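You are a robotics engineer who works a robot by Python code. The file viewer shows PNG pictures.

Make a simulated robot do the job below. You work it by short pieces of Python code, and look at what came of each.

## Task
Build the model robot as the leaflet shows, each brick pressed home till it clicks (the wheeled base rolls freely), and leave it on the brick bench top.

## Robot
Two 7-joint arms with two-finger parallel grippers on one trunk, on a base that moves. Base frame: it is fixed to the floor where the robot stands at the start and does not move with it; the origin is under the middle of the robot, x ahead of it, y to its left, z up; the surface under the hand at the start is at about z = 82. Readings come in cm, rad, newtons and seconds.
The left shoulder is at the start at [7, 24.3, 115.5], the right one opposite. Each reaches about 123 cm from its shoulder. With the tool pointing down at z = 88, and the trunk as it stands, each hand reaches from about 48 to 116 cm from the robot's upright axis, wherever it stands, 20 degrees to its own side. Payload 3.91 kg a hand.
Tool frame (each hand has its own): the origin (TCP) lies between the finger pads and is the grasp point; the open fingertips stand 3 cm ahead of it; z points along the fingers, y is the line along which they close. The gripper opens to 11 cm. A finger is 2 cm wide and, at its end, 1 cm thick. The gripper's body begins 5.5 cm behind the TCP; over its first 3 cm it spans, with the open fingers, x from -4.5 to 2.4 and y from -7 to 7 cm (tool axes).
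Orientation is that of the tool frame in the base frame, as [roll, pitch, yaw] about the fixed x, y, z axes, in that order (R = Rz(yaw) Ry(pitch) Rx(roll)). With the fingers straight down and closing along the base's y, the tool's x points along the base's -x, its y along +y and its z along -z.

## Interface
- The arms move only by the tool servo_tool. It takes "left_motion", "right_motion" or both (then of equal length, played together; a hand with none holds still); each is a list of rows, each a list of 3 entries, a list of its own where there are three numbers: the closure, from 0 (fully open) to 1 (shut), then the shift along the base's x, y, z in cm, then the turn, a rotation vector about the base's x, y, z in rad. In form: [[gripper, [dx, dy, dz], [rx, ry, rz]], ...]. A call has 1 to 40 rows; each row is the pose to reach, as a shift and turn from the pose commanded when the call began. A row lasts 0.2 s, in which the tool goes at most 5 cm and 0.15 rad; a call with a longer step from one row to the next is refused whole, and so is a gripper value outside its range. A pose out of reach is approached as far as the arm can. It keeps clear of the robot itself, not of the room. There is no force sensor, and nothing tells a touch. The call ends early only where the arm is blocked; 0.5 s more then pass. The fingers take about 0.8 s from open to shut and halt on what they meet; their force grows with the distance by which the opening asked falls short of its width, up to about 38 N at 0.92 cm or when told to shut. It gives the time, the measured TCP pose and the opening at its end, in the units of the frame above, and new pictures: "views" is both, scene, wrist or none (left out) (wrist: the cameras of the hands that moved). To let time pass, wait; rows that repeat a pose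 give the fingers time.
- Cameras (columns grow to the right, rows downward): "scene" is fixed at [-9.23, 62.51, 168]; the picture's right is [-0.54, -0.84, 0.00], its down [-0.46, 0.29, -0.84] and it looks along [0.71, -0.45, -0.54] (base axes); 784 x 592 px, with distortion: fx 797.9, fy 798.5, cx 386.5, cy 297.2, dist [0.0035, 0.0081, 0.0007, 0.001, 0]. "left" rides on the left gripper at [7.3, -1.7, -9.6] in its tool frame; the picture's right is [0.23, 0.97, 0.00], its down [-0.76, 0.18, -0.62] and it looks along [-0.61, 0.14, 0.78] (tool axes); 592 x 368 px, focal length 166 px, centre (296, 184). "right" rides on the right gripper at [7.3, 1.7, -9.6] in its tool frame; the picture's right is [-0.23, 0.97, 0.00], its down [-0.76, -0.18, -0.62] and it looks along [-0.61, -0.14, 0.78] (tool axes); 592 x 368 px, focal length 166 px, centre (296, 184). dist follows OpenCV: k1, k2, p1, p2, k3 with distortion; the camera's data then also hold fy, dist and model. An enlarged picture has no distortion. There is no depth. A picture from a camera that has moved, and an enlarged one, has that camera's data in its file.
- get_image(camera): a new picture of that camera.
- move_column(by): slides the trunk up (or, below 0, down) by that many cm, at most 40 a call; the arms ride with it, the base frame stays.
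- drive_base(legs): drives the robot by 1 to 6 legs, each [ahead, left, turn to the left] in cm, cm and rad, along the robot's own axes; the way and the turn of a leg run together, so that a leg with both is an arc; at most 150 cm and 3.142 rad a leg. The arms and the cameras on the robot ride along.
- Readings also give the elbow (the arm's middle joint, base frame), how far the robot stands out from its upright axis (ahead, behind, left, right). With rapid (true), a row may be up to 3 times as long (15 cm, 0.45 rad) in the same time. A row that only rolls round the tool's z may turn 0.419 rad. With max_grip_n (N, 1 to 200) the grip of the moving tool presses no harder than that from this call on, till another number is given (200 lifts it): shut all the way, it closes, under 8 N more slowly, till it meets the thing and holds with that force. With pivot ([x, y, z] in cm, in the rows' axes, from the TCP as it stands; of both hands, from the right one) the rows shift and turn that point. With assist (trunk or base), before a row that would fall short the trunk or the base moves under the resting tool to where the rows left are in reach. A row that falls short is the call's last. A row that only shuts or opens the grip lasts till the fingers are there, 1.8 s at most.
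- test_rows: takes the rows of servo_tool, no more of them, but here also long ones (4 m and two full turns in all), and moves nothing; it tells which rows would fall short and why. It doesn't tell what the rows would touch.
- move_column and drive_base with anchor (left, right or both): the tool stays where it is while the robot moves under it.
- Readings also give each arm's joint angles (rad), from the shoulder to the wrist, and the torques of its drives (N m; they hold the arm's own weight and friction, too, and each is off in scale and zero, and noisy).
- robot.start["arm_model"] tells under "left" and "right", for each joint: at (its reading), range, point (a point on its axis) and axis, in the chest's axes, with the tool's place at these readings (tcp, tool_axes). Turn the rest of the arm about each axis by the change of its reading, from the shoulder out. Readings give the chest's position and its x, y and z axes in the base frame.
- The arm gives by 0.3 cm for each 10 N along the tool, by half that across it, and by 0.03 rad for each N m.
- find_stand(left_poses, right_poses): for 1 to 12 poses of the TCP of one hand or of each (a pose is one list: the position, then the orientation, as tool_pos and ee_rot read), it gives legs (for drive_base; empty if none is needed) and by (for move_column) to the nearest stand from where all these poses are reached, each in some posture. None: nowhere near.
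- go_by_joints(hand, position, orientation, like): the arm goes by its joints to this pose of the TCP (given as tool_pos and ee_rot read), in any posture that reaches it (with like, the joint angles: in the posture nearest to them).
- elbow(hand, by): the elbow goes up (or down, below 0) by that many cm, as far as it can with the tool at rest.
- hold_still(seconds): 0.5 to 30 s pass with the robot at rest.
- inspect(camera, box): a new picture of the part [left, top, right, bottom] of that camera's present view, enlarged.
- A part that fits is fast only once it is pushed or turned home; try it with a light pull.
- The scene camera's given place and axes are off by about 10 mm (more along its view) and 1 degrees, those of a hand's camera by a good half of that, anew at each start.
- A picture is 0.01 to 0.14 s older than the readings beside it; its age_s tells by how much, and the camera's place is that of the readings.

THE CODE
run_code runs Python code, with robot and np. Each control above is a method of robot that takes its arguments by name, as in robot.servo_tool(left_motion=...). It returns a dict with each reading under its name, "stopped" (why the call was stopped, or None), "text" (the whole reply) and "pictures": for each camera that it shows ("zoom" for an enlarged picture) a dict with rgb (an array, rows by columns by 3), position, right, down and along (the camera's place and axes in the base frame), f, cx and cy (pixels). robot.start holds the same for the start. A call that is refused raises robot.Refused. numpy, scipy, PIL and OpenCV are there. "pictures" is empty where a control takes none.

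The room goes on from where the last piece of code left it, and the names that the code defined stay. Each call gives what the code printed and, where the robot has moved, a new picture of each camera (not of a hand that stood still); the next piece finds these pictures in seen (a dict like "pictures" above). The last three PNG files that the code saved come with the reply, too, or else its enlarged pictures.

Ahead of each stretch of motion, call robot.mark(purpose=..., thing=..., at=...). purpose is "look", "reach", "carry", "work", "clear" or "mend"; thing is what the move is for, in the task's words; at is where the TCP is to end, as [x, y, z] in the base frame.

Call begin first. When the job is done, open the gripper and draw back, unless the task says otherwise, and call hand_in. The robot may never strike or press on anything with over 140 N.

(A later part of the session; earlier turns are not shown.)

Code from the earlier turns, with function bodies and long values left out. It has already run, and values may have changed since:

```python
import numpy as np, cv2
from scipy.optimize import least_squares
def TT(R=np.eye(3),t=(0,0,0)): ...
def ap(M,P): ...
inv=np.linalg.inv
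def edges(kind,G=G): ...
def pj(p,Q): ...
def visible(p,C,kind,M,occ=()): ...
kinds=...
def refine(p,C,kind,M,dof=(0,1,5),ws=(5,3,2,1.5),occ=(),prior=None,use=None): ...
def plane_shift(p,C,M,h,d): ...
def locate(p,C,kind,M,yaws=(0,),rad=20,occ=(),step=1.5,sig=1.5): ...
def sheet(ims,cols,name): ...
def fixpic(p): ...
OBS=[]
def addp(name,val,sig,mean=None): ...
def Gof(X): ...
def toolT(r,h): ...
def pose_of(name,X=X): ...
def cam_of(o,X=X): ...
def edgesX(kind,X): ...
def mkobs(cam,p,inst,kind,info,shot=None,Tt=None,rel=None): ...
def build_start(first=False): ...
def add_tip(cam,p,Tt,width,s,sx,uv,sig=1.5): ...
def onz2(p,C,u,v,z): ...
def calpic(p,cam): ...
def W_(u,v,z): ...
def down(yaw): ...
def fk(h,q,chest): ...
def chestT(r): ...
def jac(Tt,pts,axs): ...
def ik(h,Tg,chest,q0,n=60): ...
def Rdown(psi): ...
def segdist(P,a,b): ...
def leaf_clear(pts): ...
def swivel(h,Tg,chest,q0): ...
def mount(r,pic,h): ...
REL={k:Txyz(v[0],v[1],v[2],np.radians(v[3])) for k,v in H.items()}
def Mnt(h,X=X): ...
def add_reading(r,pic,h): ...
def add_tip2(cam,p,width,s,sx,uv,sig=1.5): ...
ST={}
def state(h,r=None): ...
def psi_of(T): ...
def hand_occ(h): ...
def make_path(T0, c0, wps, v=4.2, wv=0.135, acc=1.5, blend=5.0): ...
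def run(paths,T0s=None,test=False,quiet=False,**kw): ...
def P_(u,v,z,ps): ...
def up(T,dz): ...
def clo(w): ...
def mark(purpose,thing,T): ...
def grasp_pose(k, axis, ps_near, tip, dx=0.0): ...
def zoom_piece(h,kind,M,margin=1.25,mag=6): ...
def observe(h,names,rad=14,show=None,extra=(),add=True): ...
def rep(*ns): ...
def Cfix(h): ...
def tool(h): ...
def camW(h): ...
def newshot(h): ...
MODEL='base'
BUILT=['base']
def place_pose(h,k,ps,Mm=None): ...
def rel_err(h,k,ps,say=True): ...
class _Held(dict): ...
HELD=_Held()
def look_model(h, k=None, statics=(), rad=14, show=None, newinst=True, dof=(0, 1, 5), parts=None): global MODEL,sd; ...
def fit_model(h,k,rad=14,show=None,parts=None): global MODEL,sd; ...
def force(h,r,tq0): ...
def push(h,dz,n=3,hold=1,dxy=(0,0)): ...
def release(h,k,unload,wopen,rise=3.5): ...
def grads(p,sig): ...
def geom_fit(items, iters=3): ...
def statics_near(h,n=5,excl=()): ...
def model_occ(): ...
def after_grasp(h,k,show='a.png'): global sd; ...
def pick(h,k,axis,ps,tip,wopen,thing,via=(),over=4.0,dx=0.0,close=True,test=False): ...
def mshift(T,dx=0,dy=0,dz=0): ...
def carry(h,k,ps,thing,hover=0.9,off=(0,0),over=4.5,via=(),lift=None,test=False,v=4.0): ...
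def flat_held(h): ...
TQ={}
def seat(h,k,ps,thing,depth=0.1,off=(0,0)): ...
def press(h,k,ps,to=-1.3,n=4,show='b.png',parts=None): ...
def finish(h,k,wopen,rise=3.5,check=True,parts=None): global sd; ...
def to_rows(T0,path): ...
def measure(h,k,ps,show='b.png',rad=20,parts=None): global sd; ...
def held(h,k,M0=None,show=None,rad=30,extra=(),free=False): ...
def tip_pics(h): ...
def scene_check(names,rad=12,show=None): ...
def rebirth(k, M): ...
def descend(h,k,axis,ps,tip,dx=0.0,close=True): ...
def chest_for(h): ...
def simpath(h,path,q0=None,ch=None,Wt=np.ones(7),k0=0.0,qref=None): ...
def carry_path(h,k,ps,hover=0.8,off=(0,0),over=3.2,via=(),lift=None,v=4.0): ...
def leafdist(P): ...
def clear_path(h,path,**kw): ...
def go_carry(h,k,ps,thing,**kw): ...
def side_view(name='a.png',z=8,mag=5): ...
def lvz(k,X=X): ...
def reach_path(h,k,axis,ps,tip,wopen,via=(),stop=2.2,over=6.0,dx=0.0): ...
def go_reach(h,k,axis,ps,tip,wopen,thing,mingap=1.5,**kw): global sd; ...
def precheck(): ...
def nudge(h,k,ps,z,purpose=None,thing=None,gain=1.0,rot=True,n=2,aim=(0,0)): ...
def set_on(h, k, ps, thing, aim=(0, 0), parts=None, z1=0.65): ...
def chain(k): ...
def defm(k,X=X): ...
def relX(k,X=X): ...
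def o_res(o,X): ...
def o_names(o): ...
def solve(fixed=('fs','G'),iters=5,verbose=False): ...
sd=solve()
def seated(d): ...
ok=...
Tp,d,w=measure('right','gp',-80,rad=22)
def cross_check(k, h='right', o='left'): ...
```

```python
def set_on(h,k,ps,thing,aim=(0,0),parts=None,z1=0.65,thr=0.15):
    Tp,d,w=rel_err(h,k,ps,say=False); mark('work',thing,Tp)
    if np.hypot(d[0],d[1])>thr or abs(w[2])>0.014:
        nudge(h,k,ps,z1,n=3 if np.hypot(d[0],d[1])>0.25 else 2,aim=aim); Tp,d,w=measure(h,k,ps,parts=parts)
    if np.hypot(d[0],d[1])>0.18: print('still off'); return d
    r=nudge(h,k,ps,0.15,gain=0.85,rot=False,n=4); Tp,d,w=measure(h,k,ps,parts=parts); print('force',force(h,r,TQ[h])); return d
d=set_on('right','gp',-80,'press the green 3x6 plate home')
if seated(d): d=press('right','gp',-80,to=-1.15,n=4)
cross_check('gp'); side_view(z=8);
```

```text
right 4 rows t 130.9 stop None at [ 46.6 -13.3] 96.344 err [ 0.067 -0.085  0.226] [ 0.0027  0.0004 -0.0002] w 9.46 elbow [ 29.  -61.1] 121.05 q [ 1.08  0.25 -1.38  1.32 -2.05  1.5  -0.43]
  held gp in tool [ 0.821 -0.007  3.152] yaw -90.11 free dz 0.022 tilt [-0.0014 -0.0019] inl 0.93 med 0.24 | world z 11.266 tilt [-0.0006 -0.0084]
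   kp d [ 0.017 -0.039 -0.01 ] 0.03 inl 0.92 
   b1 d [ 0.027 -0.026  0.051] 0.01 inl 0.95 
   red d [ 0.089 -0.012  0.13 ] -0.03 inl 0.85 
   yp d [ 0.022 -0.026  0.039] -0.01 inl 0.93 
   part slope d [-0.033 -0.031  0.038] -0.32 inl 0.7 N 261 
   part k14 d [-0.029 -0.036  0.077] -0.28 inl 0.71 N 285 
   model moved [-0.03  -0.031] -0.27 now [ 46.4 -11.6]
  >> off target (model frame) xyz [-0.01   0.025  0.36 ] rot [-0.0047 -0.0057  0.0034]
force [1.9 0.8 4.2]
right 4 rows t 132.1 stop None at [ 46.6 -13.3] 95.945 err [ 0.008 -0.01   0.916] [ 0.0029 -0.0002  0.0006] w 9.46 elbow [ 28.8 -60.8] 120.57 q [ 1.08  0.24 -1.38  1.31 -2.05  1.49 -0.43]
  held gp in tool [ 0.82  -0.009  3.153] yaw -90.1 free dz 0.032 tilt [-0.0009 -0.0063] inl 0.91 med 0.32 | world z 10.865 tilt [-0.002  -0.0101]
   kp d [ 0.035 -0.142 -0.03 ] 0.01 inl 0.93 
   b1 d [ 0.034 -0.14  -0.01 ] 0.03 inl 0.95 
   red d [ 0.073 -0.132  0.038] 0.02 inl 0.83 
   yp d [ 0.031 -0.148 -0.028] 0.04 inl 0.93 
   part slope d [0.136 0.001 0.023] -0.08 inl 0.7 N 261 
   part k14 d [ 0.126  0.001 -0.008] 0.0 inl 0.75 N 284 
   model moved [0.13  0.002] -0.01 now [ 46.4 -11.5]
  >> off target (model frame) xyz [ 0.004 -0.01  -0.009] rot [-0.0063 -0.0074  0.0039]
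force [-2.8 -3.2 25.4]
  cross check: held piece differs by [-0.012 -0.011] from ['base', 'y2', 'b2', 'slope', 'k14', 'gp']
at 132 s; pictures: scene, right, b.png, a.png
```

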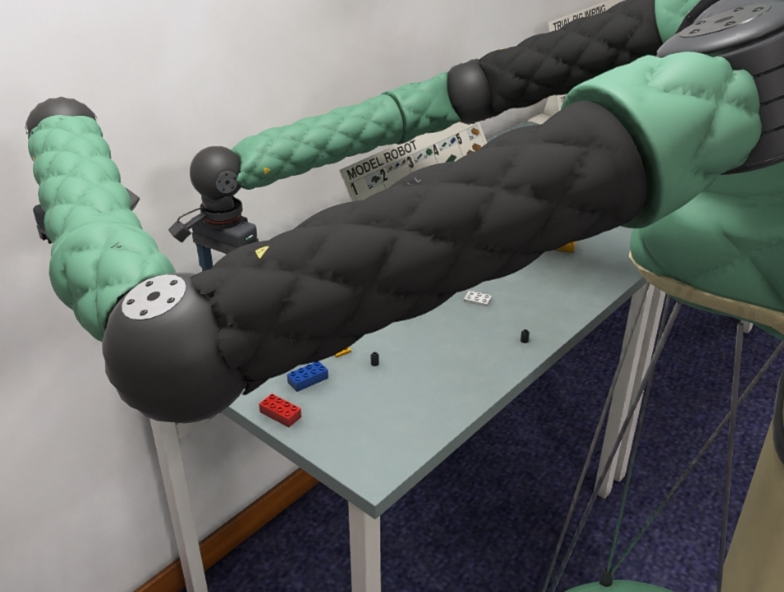

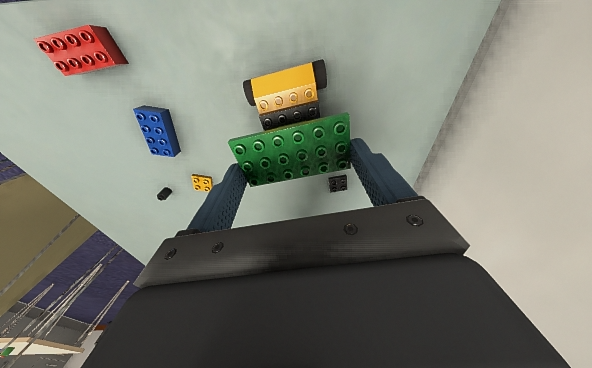

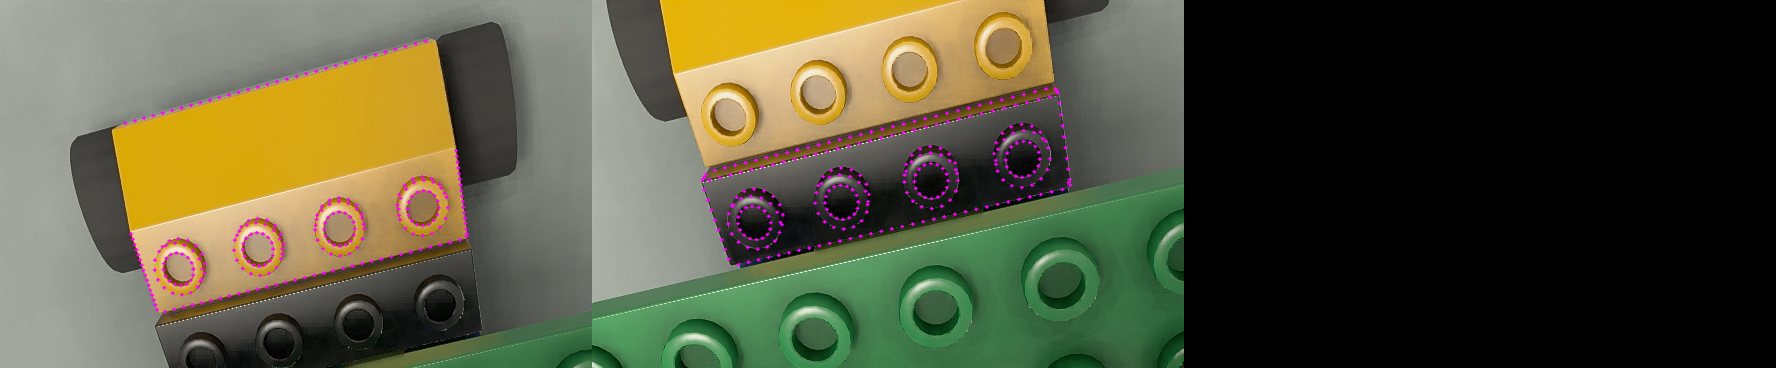

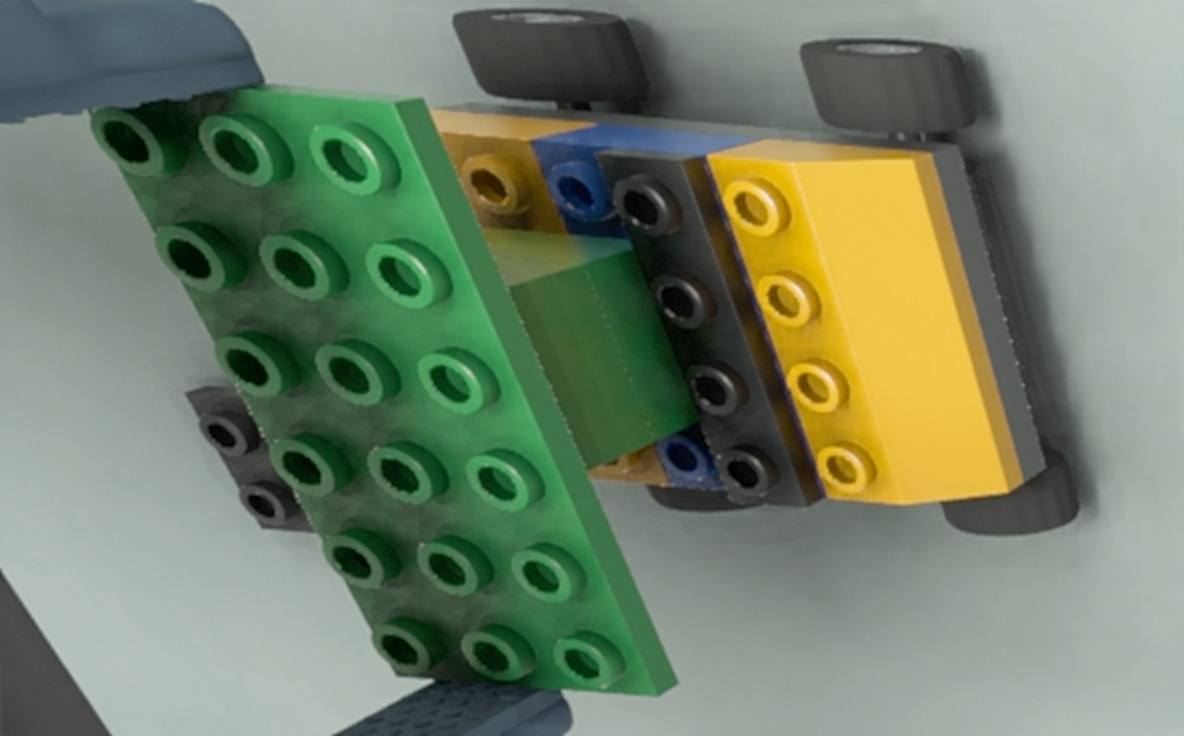

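```python
r=finish('right','gp',11.0,rise=3.5)
ok=go_reach('right','y1',0,-66,0.55,8.4,'yellow 2x4 brick (step 5)',via=[(P_(20,-31,98,-76),clo(9.5),12),(P_(17,-70,94,-68),clo(8.4),8)],stop=2.4)
if ok:
    r=descend('right','y1',0,-66,0.55); M=after_grasp('right','y1')
```

```text
right 8 rows t 134.3 stop None at [ 46.7 -13.2] 99.416 err [ 0.065 -0.071 -1.18 ] [-0.0045  0.002   0.    ] w 10.99 elbow [ 29.9 -61.3] 122.12 q [ 1.11  0.26 -1.37  1.36 -2.03  1.54 -0.41]
   kp d [-0.004  0.024 -0.038] 0.08 inl 0.93 
   b1 d [ 0.011  0.021 -0.025] -0.02 inl 0.94 
   red d [ 0.026  0.02  -0.021] -0.03 inl 0.84 
   yp d [-0.002  0.    -0.045] 0.02 inl 0.94 
   part slope d [-0.087  0.006  0.013] -0.01 inl 0.68 N 263 
   part k14 d [-0.078 -0.016  0.067] -0.0 inl 0.71 N 241 
   part gp d [-0.074 -0.012  0.015] 0.13 inl 0.91 N 943 
   model moved [-0.091 -0.002] 0.08 now [ 46.4 -11.6]
forearm gap 6.8 row 1 end 15.5 | hand gap 4.3 | wall gap 15.7 | elbow z [121. 122. 140.] q end [ 0.73  1.52 -1.6   2.14 -2.17  0.9  -0.88]
24 rows: every row is in reach
right 24 rows t 140.2 stop None at [ 19.4 -81.9] 87.82 err [-0.015 -0.031 -0.061] [-0.0047  0.0004  0.004 ] w 8.49 elbow [  -0.8 -114.4] 139.52 q [ 0.66  1.5  -1.52  2.14 -2.19  0.91 -0.88]
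   y1 d [-0.026 -0.05  -0.009] 0.05 inl 0.94 
piece seen at its place: True psi -66.1
right 5 rows t 142.4 stop None at [ 19.5 -81.9] 85.555 err [ 0.054 -0.039  0.074] [ 0.0004 -0.0015 -0.0061] w 6.24 elbow [  -0.3 -113.8] 138.79 q [ 0.68  1.47 -1.59  2.1  -2.22  0.88 -0.85]
  held y1 in tool [ 0.033 -0.02   3.624] yaw 89.7 free dz 0.069 tilt [-0.0012  0.0094] inl 0.79 med 0.56 | world z 0.0 tilt [0. 0.]
at 142 s; pictures: scene, right, b.png, a.png
```

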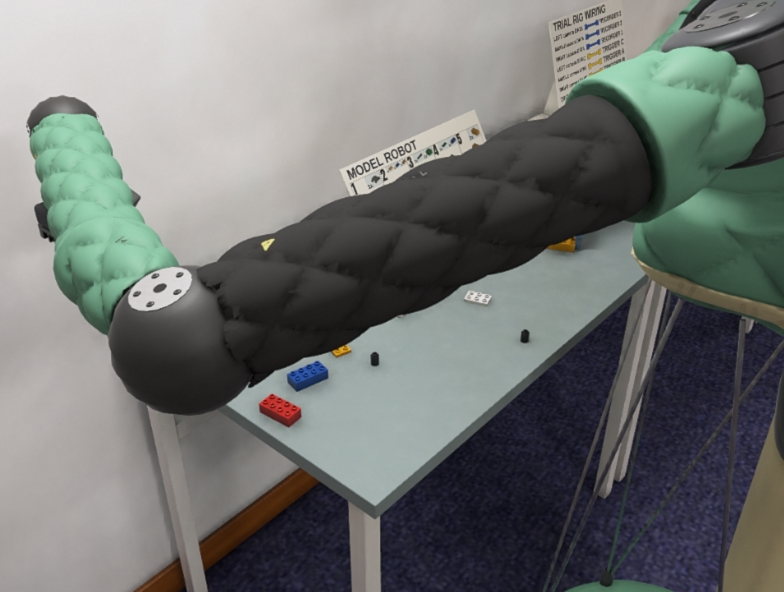

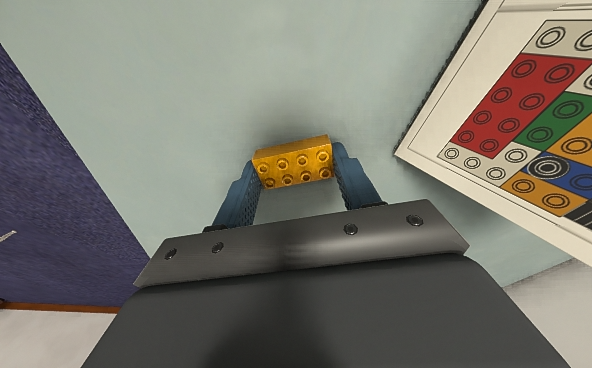

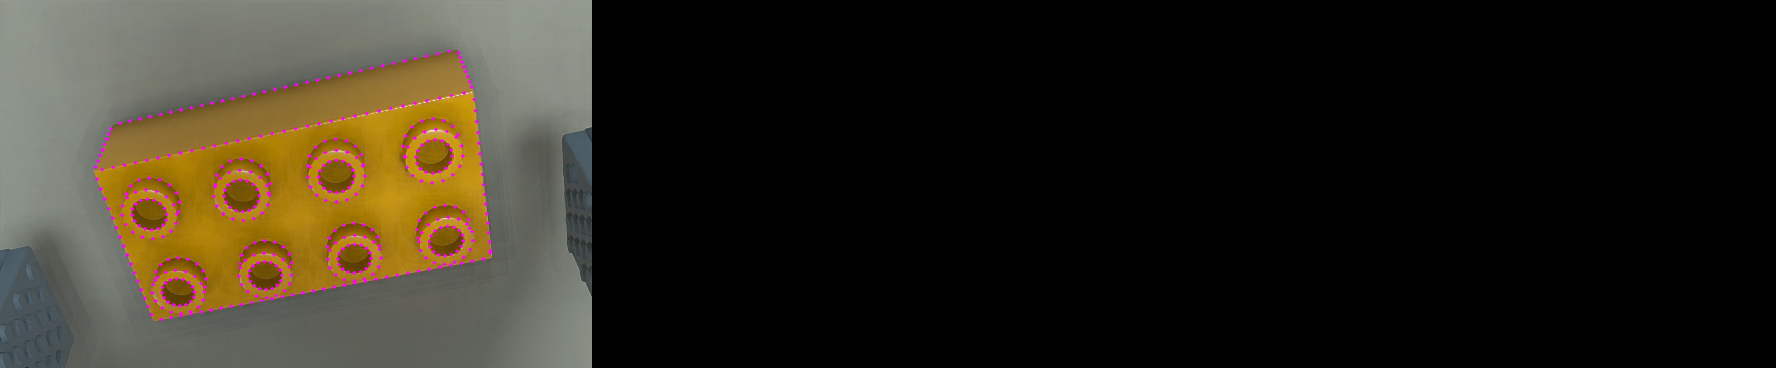

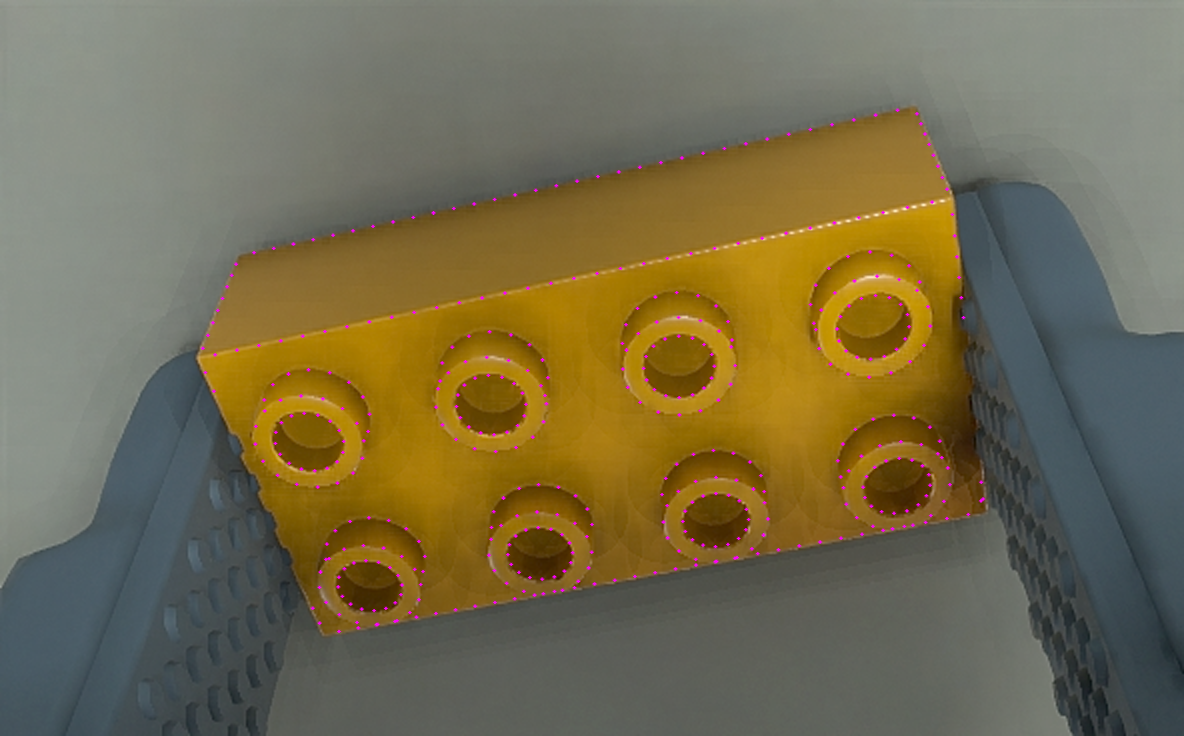

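```python
M=held('right','y1',rad=6,free=True)
r=go_carry('right','y1',10,'yellow 2x4 brick onto the green plate',via=[(P_(16,-68,94,-58),1,8),(P_(21,-30,100,-22),1,12)],lift=4,over=3.2)
Tp,d,w=measure('right','y1',10,rad=22); cross_check('y1')
```

```text
HEIGHT IN HAND CHANGED 0.073
  held y1 in tool [ 0.079 -0.009  3.551] yaw 89.68 free dz 0.073 tilt [-0.0006  0.0092] inl 0.94 med 0.34 | world z 0.073 tilt [ 0. -0.]
forearm gap 8.2 row 26 end 8.2 | hand gap 3.4 | wall gap 14.0 | elbow z [138. 121. 125.] q end [ 1.19  0.18 -1.51  1.17 -1.92  1.42 -2.03]
27 rows: every row is in reach
right 27 rows t 148.8 stop None at [ 49.6 -11.3] 97.8 err [ 0.035 -0.221 -0.014] [ 0.0017 -0.0045  0.0047] w 6.24 elbow [ 31.3 -58.1] 126.36 q [ 1.21  0.21 -1.53  1.22 -1.91  1.41 -2.  ]
  held y1 in tool [ 0.086 -0.01   3.551] yaw 89.75 free dz -0.0 tilt [-0.      0.0052] inl 0.93 med 0.27 | world z 12.318 tilt [-0.0044 -0.0017]
   kp d [ 0.089 -0.167  0.042] 0.04 inl 0.92 
   red22 d [ 0.071 -0.156  0.07 ] -0.06 inl 0.98 
   y3 d [ 0.075 -0.15   0.068] -0.06 inl 0.98 
Traceback (most recent call last):
  File "code71", line 4, in <module>
    Tp,d,w=measure('right','y1',10,rad=22); cross_check('y1')
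           ~~~~~~~^^^^^^^^^^^^^^^^^^^^^^^^
  File "code39", line 6, in measure
    fit_model(h,k,rad,show,parts)
    ~~~~~~~~~^^^^^^^^^^^^^^^^^^^^
  File "code25", line 29, in fit_model
    M,info=refine(p,C,kinds[b_],M,dof=(0,1,2,5) if kinds[b_]!='rnd' else (0,1,2),ws=(4,3,2,1.5),occ=occ)
           ~~~~~~^^^^^^^^^^^^^^^^^^^^^^^^^^^^^^^^^^^^^^^^^^^^^^^^^^^^^^^^^^^^^^^^^^^^^^^^^^^^^^^^^^^^^^^
cv2.error: OpenCV(4.12.0) /io/opencv/modules/imgproc/src/imgwarp.cpp:1703: error: (-215:Assertion failed) !_map1.empty() in function 'remap'
at 149 s; pictures: scene, right, 623_zoom.png, 624_zoom.png, 625_zoom.png
```

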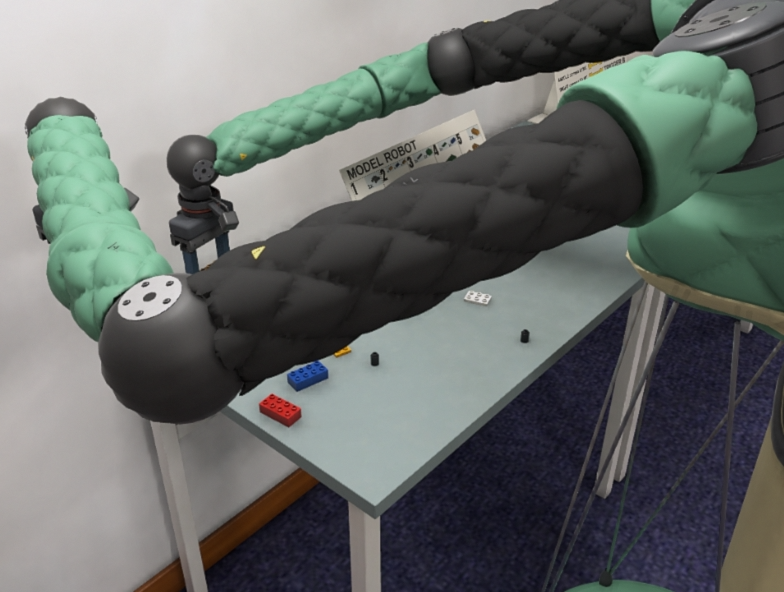

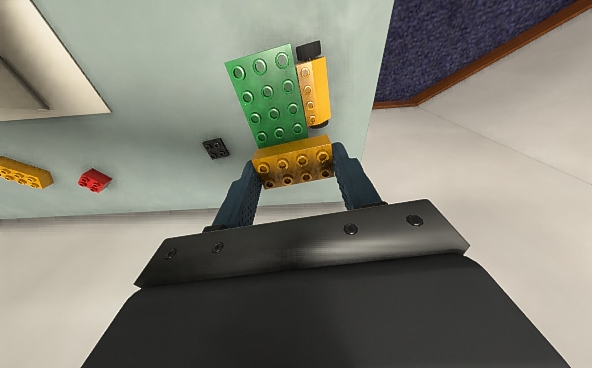

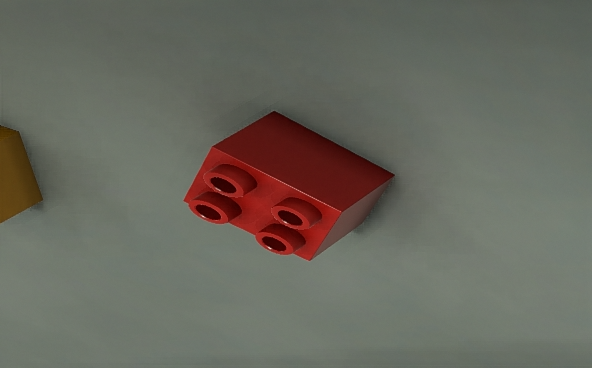

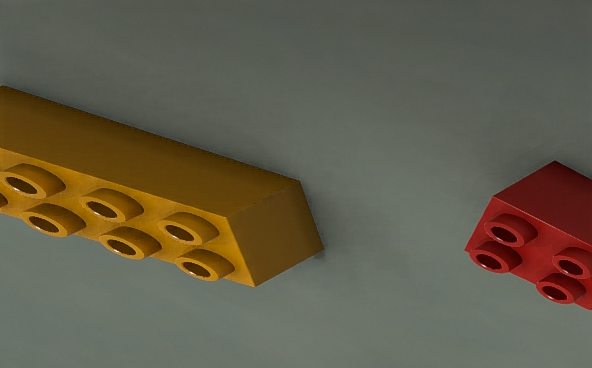

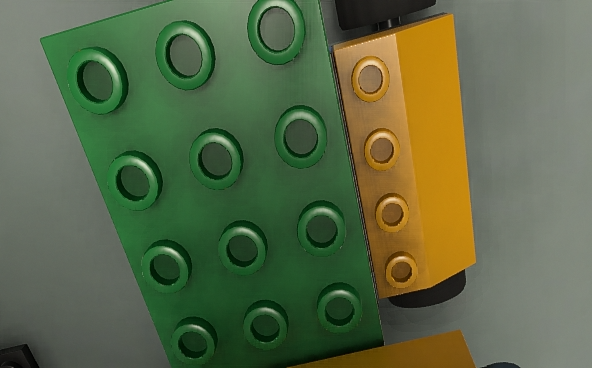

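```python
_refine=refine
def refine(p,C,kind,M,**kw):
    try: return _refine(p,C,kind,M,**kw)
    except cv2.error: return M,None
_fit_model=fit_model
def fit_model(h,k,rad=14,show=None,parts=None):
    return _fit_model(h,k,rad,show,parts or [b_ for b_ in BUILT if b_!='base'])
fit_model('right','y1',20,'b.png'); Tp,d,w=rel_err('right','y1',10); cross_check('y1')
```

```text
part slope d [-0.034  0.003  0.009] -0.19 inl 0.89 N 293 
   part gp d [-0.037  0.015 -0.004] 0.1 inl 0.81 N 657 
   model moved [-0.036  0.008] -0.12 now [ 46.4 -11.6]
  >> off target (model frame) xyz [-0.001  0.038  0.721] rot [-0.0043  0.0004  0.0046]
  cross check: held piece differs by [-0.031 -0.009] from ['base', 'y2', 'b2', 'slope', 'k14', 'gp', 'y1']
at 149 s; pictures: b.png
```

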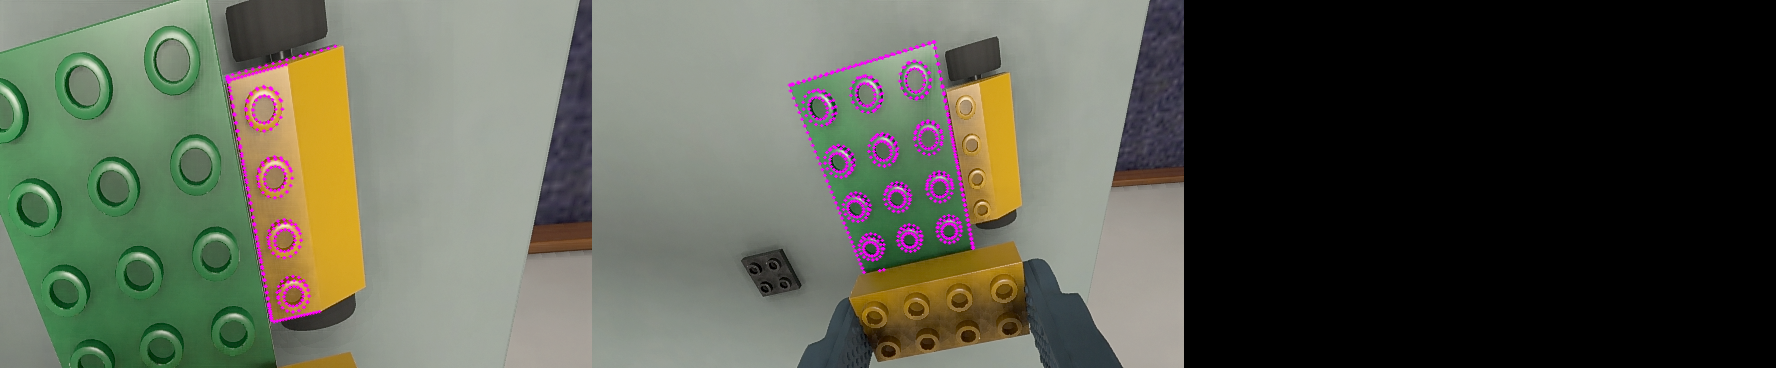

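```python
def part_tilt(h,b_,k=None):
    C=camW(h); Mm=pose_of(MODEL); M0=Mm@REL[b_]; occ=[hand_occ(h)]+([(kinds[k],tool(h)@HELD[h])] if k else [])+[(kinds[c_],Mm@REL[c_]) for c_ in BUILT if c_!=b_]
    p=zoom_piece(h,kinds[b_],M0); M=locate(p,C,kinds[b_],M0,rad=10,occ=occ); M,info=refine(p,C,kinds[b_],M,dof=range(6),ws=(5,4,3,2,1.5),occ=occ)
    if info: D=inv(Mm)@M; print('   tilt of',b_,D[:2,2].round(4),'shift',(D[:3,3]-REL[b_][:3,3]).round(3),'inl',round(info['inl'],2))
part_tilt('right','gp','y1')
d=set_on('right','y1',10,'press the yellow 2x4 brick home'); part_tilt('right','gp','y1')
if seated(d):
    d=press('right','y1',10,to=-0.35,n=2); part_tilt('right','gp','y1')
side_view(z=8);
```

```text
tilt of gp [-0.0028 -0.0154] shift [-0.004  0.004 -0.031] inl 0.79
right 4 rows t 149.9 stop None at [ 49.5 -11.1] 97.334 err [-0.06  -0.03   0.172] [-0.0007  0.0002 -0.0007] w 6.24 elbow [ 31.1 -57.7] 126.35 q [ 1.21  0.2  -1.53  1.21 -1.91  1.4  -2.01]
  held y1 in tool [ 0.084 -0.009  3.555] yaw 89.74 free dz -0.001 tilt [-0.0006  0.0057] inl 0.92 med 0.26 | world z 11.85 tilt [-0.0039 -0.0008]
   kp d [-0.032 -0.111 -0.001] 0.0 inl 0.95 
   red22 d [-0.04  -0.109  0.016] -0.04 inl 0.97 
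   y3 d [-0.047 -0.097  0.023] -0.0 inl 0.98 
   part slope d [ 0.059  0.006 -0.006] -0.07 inl 0.89 N 293 
   part gp d [ 0.069 -0.006 -0.01 ] 0.22 inl 0.81 N 649 
   model moved [0.067 0.008] 0.06 now [ 46.4 -11.6]
  >> off target (model frame) xyz [ 0.005 -0.004  0.322] rot [-0.0042  0.0006  0.0025]
force [-0.9  0.1  3.3]
   tilt of gp [-0.0038 -0.0169] shift [-0.003 -0.003 -0.036] inl 0.8
right 2 rows t 150.8 stop None at [ 49.7 -11.2] 97.22 err [ 0.113 -0.108  0.384] [-0.0001 -0.0019 -0.0011] w 6.24 elbow [ 31.  -57.7] 126.7 q [ 1.21  0.2  -1.53  1.2  -1.91  1.4  -2.01]
  held y1 in tool [ 0.081 -0.01   3.56 ] yaw 89.75 free dz -0.001 tilt [-0.001   0.0058] inl 0.92 med 0.28 | world z 11.735 tilt [-0.0059 -0.0012]
   kp d [ 0.02  -0.14  -0.028] -0.09 inl 0.94 
   red22 d [-0.017 -0.148 -0.026] -0.13 inl 0.97 
   y3 d [-0.03  -0.153 -0.04 ] -0.16 inl 0.98 
   part slope d [-0.019 -0.015 -0.01 ] -0.12 inl 0.87 N 293 
   part gp d [-0.005 -0.099  0.037] 0.27 inl 0.79 N 649 
   model moved [-0.006 -0.021] 0.44 now [ 46.4 -11.6]
  >> off target (model frame) xyz [-0.027 -0.033  0.218] rot [-0.0083  0.0019 -0.0054]
force [-0.6 -0.4 11.6]
   tilt of gp [-0.0089 -0.0313] shift [0.009 0.002 0.009] inl 0.82
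at 151 s; pictures: scene, right, b.png, a.png
```

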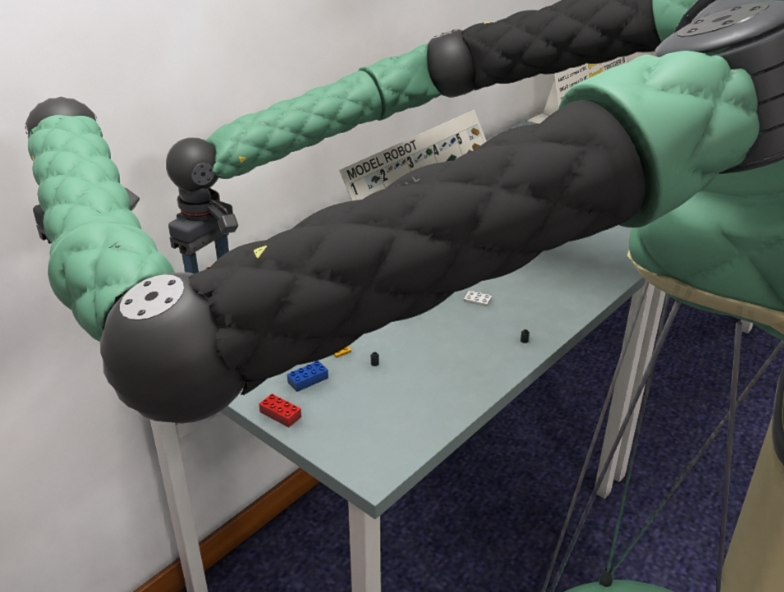

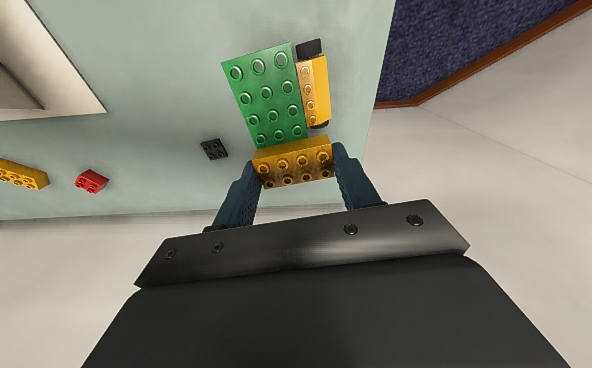

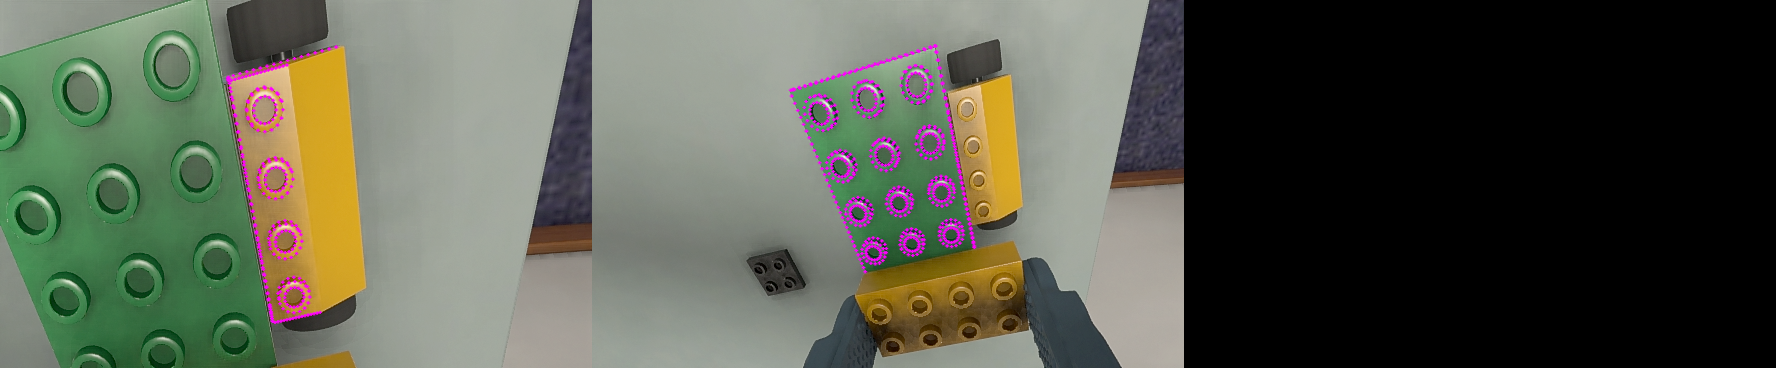

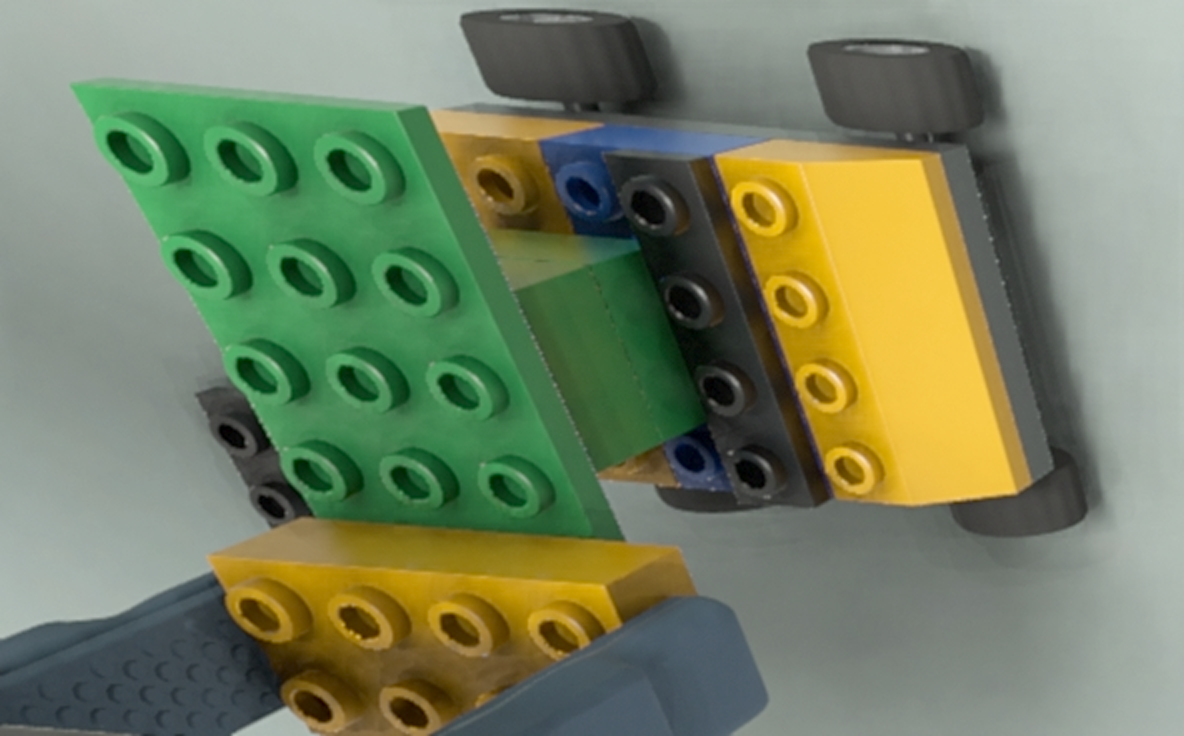

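```python
def press2(h,k,ps,to,dxy=(0,0),n=2,watch='gp',show='b.png'):
    # press with a sideways part; measure without feeding the bent tower into the calibration
    v=pose_of(MODEL)[:3,:3]@np.array([*dxy,0]); r=push(h,ST[h]['cmd_z']-to,n=n,hold=0,dxy=v[:2]); ST[h]['cmd_z']=to
    return loaded(h,k,ps,watch,r)
def loaded(h,k,ps,watch,r):
    global sd
    M=held(h,k,rad=9,extra=model_occ()); st=statics_near(h,4)
    if st: observe(h,st,rad=20,extra=[(kinds[k],M)]+model_occ()); sd=solve(iters=3)
    M=tool(h)@HELD[h]; C=camW(h); Mm=pose_of(MODEL); out={}
    for b_ in ([watch] if isinstance(watch,str) else watch)+['slope']:
        M0=Mm@REL[b_]; occ=[hand_occ(h),(kinds[k],M)]+[(kinds[c_],Mm@REL[c_]) for c_ in BUILT if c_!=b_]
        if len(visible(ST[h]['pic'],C,kinds[b_],M0,occ)[0])<60: continue
        p=zoom_piece(h,kinds[b_],M0); M1=locate(p,C,kinds[b_],M0,rad=20,occ=occ); M1,info=refine(p,C,kinds[b_],M1,dof=range(6) if b_!='slope' else (0,1,5),ws=(5,4,3,2,1.5),occ=occ)
        if not info: continue
        D=inv(Mm)@M1; print('   ',b_,'tilt',D[:2,2].round(4),'shift',(D[:3,3]-REL[b_][:3,3]).round(3),'inl',round(info['inl'],2))
        if b_!='slope':
            E=inv(M1@inv(REL[b_]))@M; print('    held piece against',b_,(E[:3,3]-REL[k][:3,3]).round(3))
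    Tp,d,w=rel_err(h,k,ps); ST[h]['gap']=d[2]; print('force',force(h,r,TQ[h])); return d
# drop the sightings taken under load from the calibration
for o in OBS:
    if o.get('inst')==MODEL and o.get('part')=='gp': o['off']=True
sd=solve()
d=press2('right','y1',10,-0.65,dxy=(0,0.16)); side_view(z=8);
```

```text
right 2 rows t 151.7 stop None at [ 49.6 -11.1] 97.048 err [0.033 0.002 0.114] [-0.0002 -0.0001 -0.0006] w 6.24 elbow [ 31.1 -57.7] 126.19 q [ 1.2   0.2  -1.53  1.2  -1.91  1.4  -2.01]
  held y1 in tool [ 0.078 -0.01   3.563] yaw 89.75 free dz -0.003 tilt [-0.001   0.0067] inl 0.91 med 0.29 | world z 11.564 tilt [-0.0059 -0.0004]
   kp d [-0.115 -0.043  0.049] -0.07 inl 0.93 
   red22 d [-0.139 -0.051  0.051] -0.12 inl 0.98 
   y3 d [-0.158 -0.042  0.05 ] -0.11 inl 0.98 
    gp tilt [-0.0079 -0.0345] shift [ 0.001 -0.061  0.025] inl 0.84
    held piece against gp [-0.01  -0.005  0.056]
    slope tilt [0. 0.] shift [-0.016  0.015  0.   ] inl 0.88
  >> off target (model frame) xyz [-0.001 -0.086 -0.023] rot [-0.0049  0.0024  0.0046]
force [ 4.4  3.4 13.2]
at 152 s; pictures: scene, a.png
```

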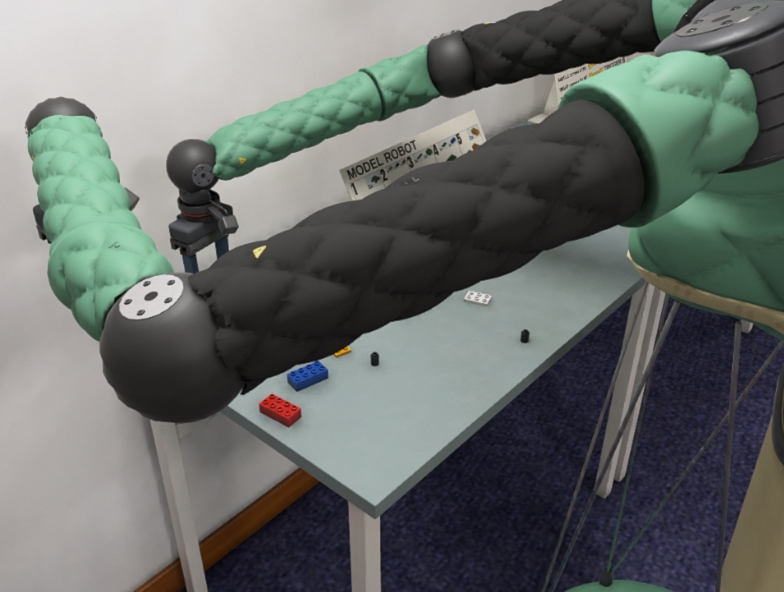

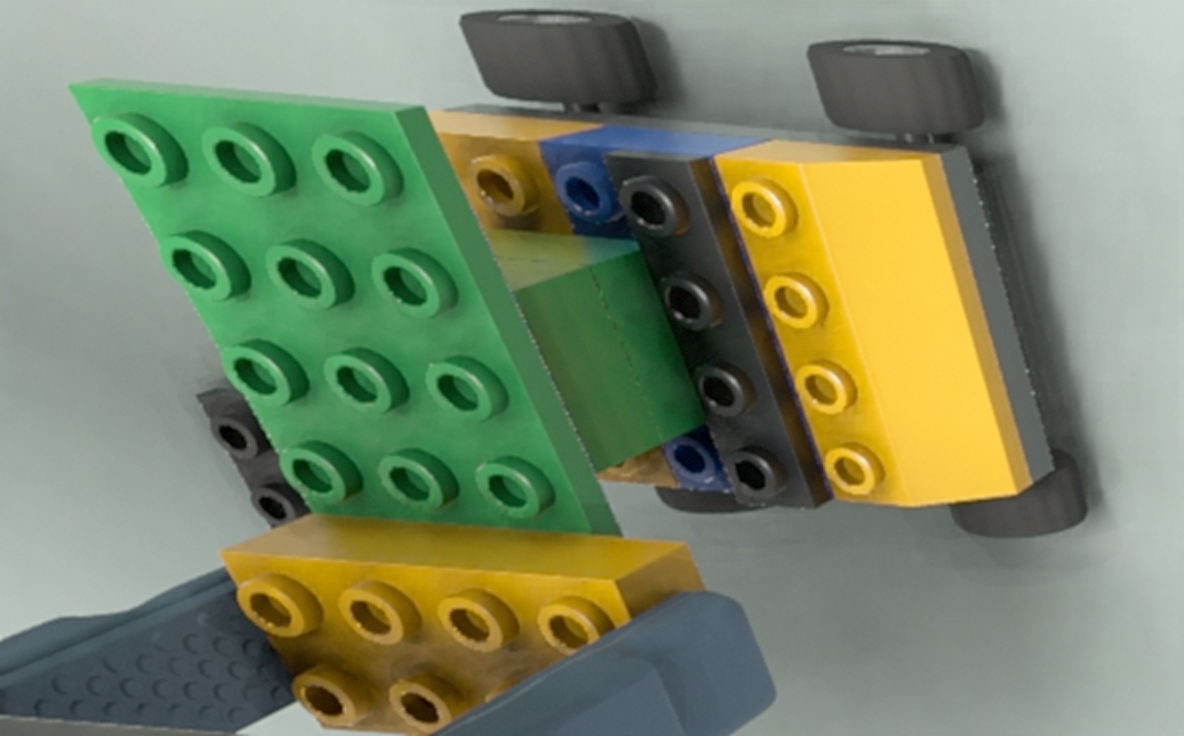

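```python
d=press2('right','y1',10,-0.9,dxy=(0,0.14)); side_view(z=8);
```

```text
right 2 rows t 152.3 stop None at [ 49.6 -11.1] 97.0 err [ 0.05  -0.005  0.259] [ 0.0008 -0.0008  0.001 ] w 6.24 elbow [ 31.1 -57.7] 126.19 q [ 1.2   0.2  -1.53  1.2  -1.91  1.4  -2.01]
  held y1 in tool [ 0.078 -0.01   3.564] yaw 89.75 free dz -0.003 tilt [-0.001   0.0067] inl 0.92 med 0.3 | world z 11.515 tilt [-0.0062 -0.0008]
   kp d [-0.05  -0.079 -0.028] 0.04 inl 0.94 
   red22 d [-0.052 -0.062 -0.03 ] 0.01 inl 0.97 
   y3 d [-0.045 -0.059 -0.034] 0.09 inl 0.98 
    gp tilt [-0.0053 -0.0326] shift [ 0.038 -0.053  0.034] inl 0.84
    held piece against gp [-0.003 -0.006  0.062]
    slope tilt [0. 0.] shift [ 0.021 -0.003  0.   ] inl 0.86
  >> off target (model frame) xyz [ 0.043 -0.077 -0.004] rot [-0.0061  0.0023  0.0049]
force [ 6.9  5.4 17.5]
at 152 s; pictures: scene, a.png
```

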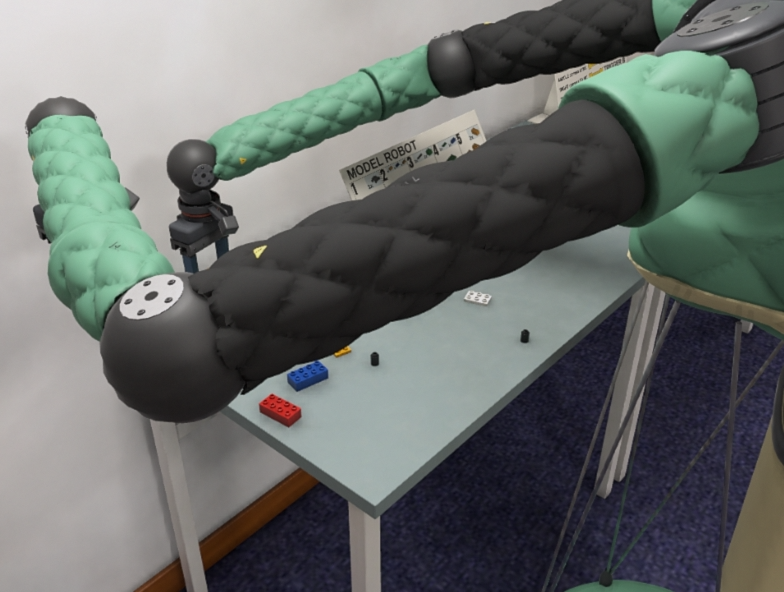

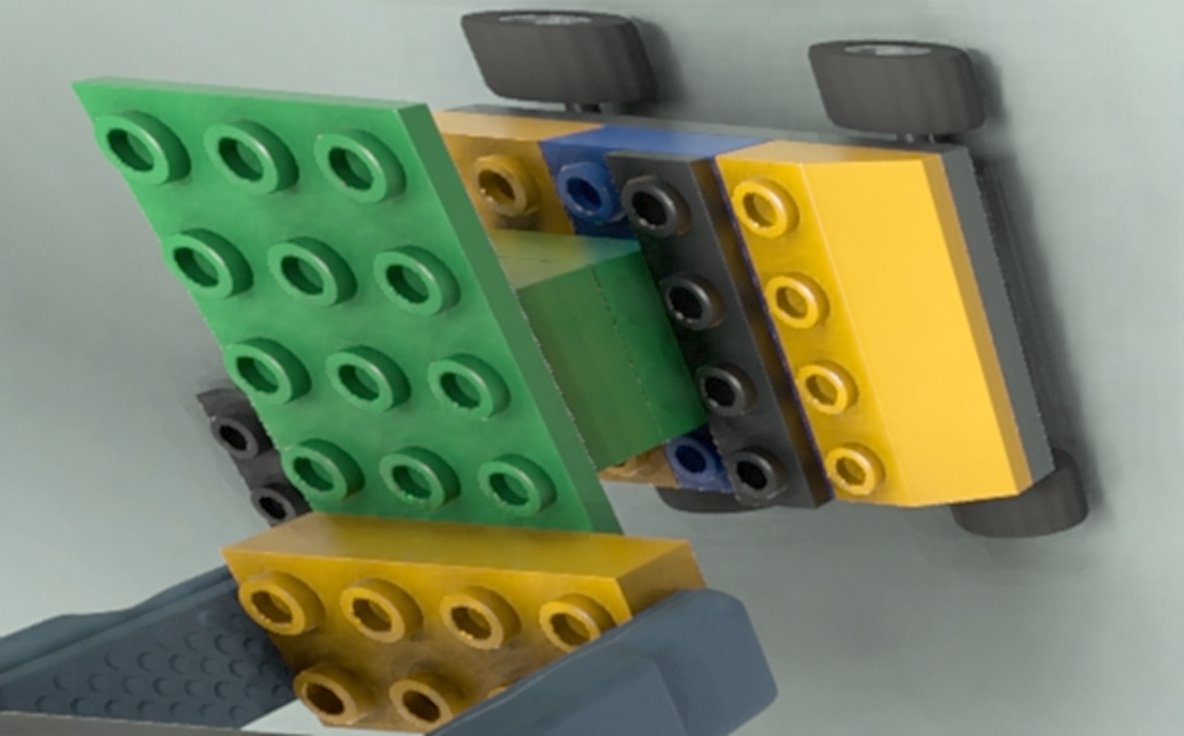

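```python
def release(h,k,unload,wopen,rise=3.5,lat=(0,0)):
    T=tool(h); c=clo(wopen); L=pose_of(MODEL)[:3,:3]@np.array([-lat[0],-lat[1],unload]); U=TT(t=L)@T
    pl=[(TT(t=L*.55)@T,1.0),(U,1.0),(U,1.0),(U,c)]+make_path(U,c,[(up(U,rise),c)],v=2.0,acc=1.0)
    mark('clear','model robot',up(T,rise)); r=run({h:pl})
    if k not in BUILT: BUILT.append(k)
    return r
def finish(h,k,wopen,rise=3.5,lat=(0,0),parts=None):
    global sd
    r=release(h,k,ST[h]['gap']-ST[h]['cmd_z'],wopen,rise,lat); st=statics_near(h,4)
    if st: observe(h,st,rad=20,extra=model_occ()); sd=solve(iters=4)
    fit_model(h,None,24,'b.png',parts); return r
r=finish('right','y1',8.4,rise=3.5,lat=(0,0.30))
part_tilt('right','gp'); part_tilt('right','y1')
state('left',r); observe('left',statics_near('left',3),extra=model_occ()); sd=solve(); part_tilt('left','gp'); part_tilt('left','y1'); part_tilt('left','slope')
side_view(z=8); rep('lv','dp_gp','dp_y1')
```

```text
right 8 rows t 154.7 stop None at [ 49.5 -11.2] 100.635 err [-0.362 -0.347 -0.772] [-0.0027  0.0044 -0.0001] w 8.45 elbow [ 31.8 -58.5] 127.37 q [ 1.23  0.21 -1.51  1.25 -1.89  1.45 -2.  ]
   kp d [-0.017 -0.195  0.117] 0.03 inl 0.92 
   red22 d [-0.014 -0.206  0.127] -0.04 inl 0.97 
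   y3 d [ 0.021 -0.266  0.091] -0.04 inl 0.98 
   part slope d [-0.041  0.014  0.036] -0.02 inl 0.87 N 294 
   part gp d [-0.033 -0.058  0.053] 0.54 inl 0.78 N 651 
   part y1 d [-0.024 -0.056  0.003] 0.32 inl 0.93 N 477 
   model moved [-0.038 -0.012] 0.41 now [ 46.4 -11.6]
   tilt of gp [-0.0104 -0.0393] shift [0.008 0.011 0.016] inl 0.79
   tilt of y1 [-0.0001  0.0084] shift [-0.005 -0.025 -0.02 ] inl 0.96
   tilt of gp [ 0.005  -0.0171] shift [-0.013 -0.094 -0.029] inl 0.95
   tilt of y1 [0.0027 0.0053] shift [-0.044 -0.123 -0.063] inl 0.82
   tilt of slope [ 0.0012 -0.001 ] shift [ 0.097 -0.017  0.074] inl 0.87
lv [3.2376 1.9082 0.6402] [0.0075 0.0056 0.0153]
dp_gp [ 0.008  -0.0164  0.0013  0.003 ] [0.0049 0.0048 0.0096 0.0015]
dp_y1 [-0.0062 -0.0074  0.0001 -0.0017] [0.0061 0.0065 0.0111 0.0016]
at 155 s; pictures: scene, right, b.png, a.png
```

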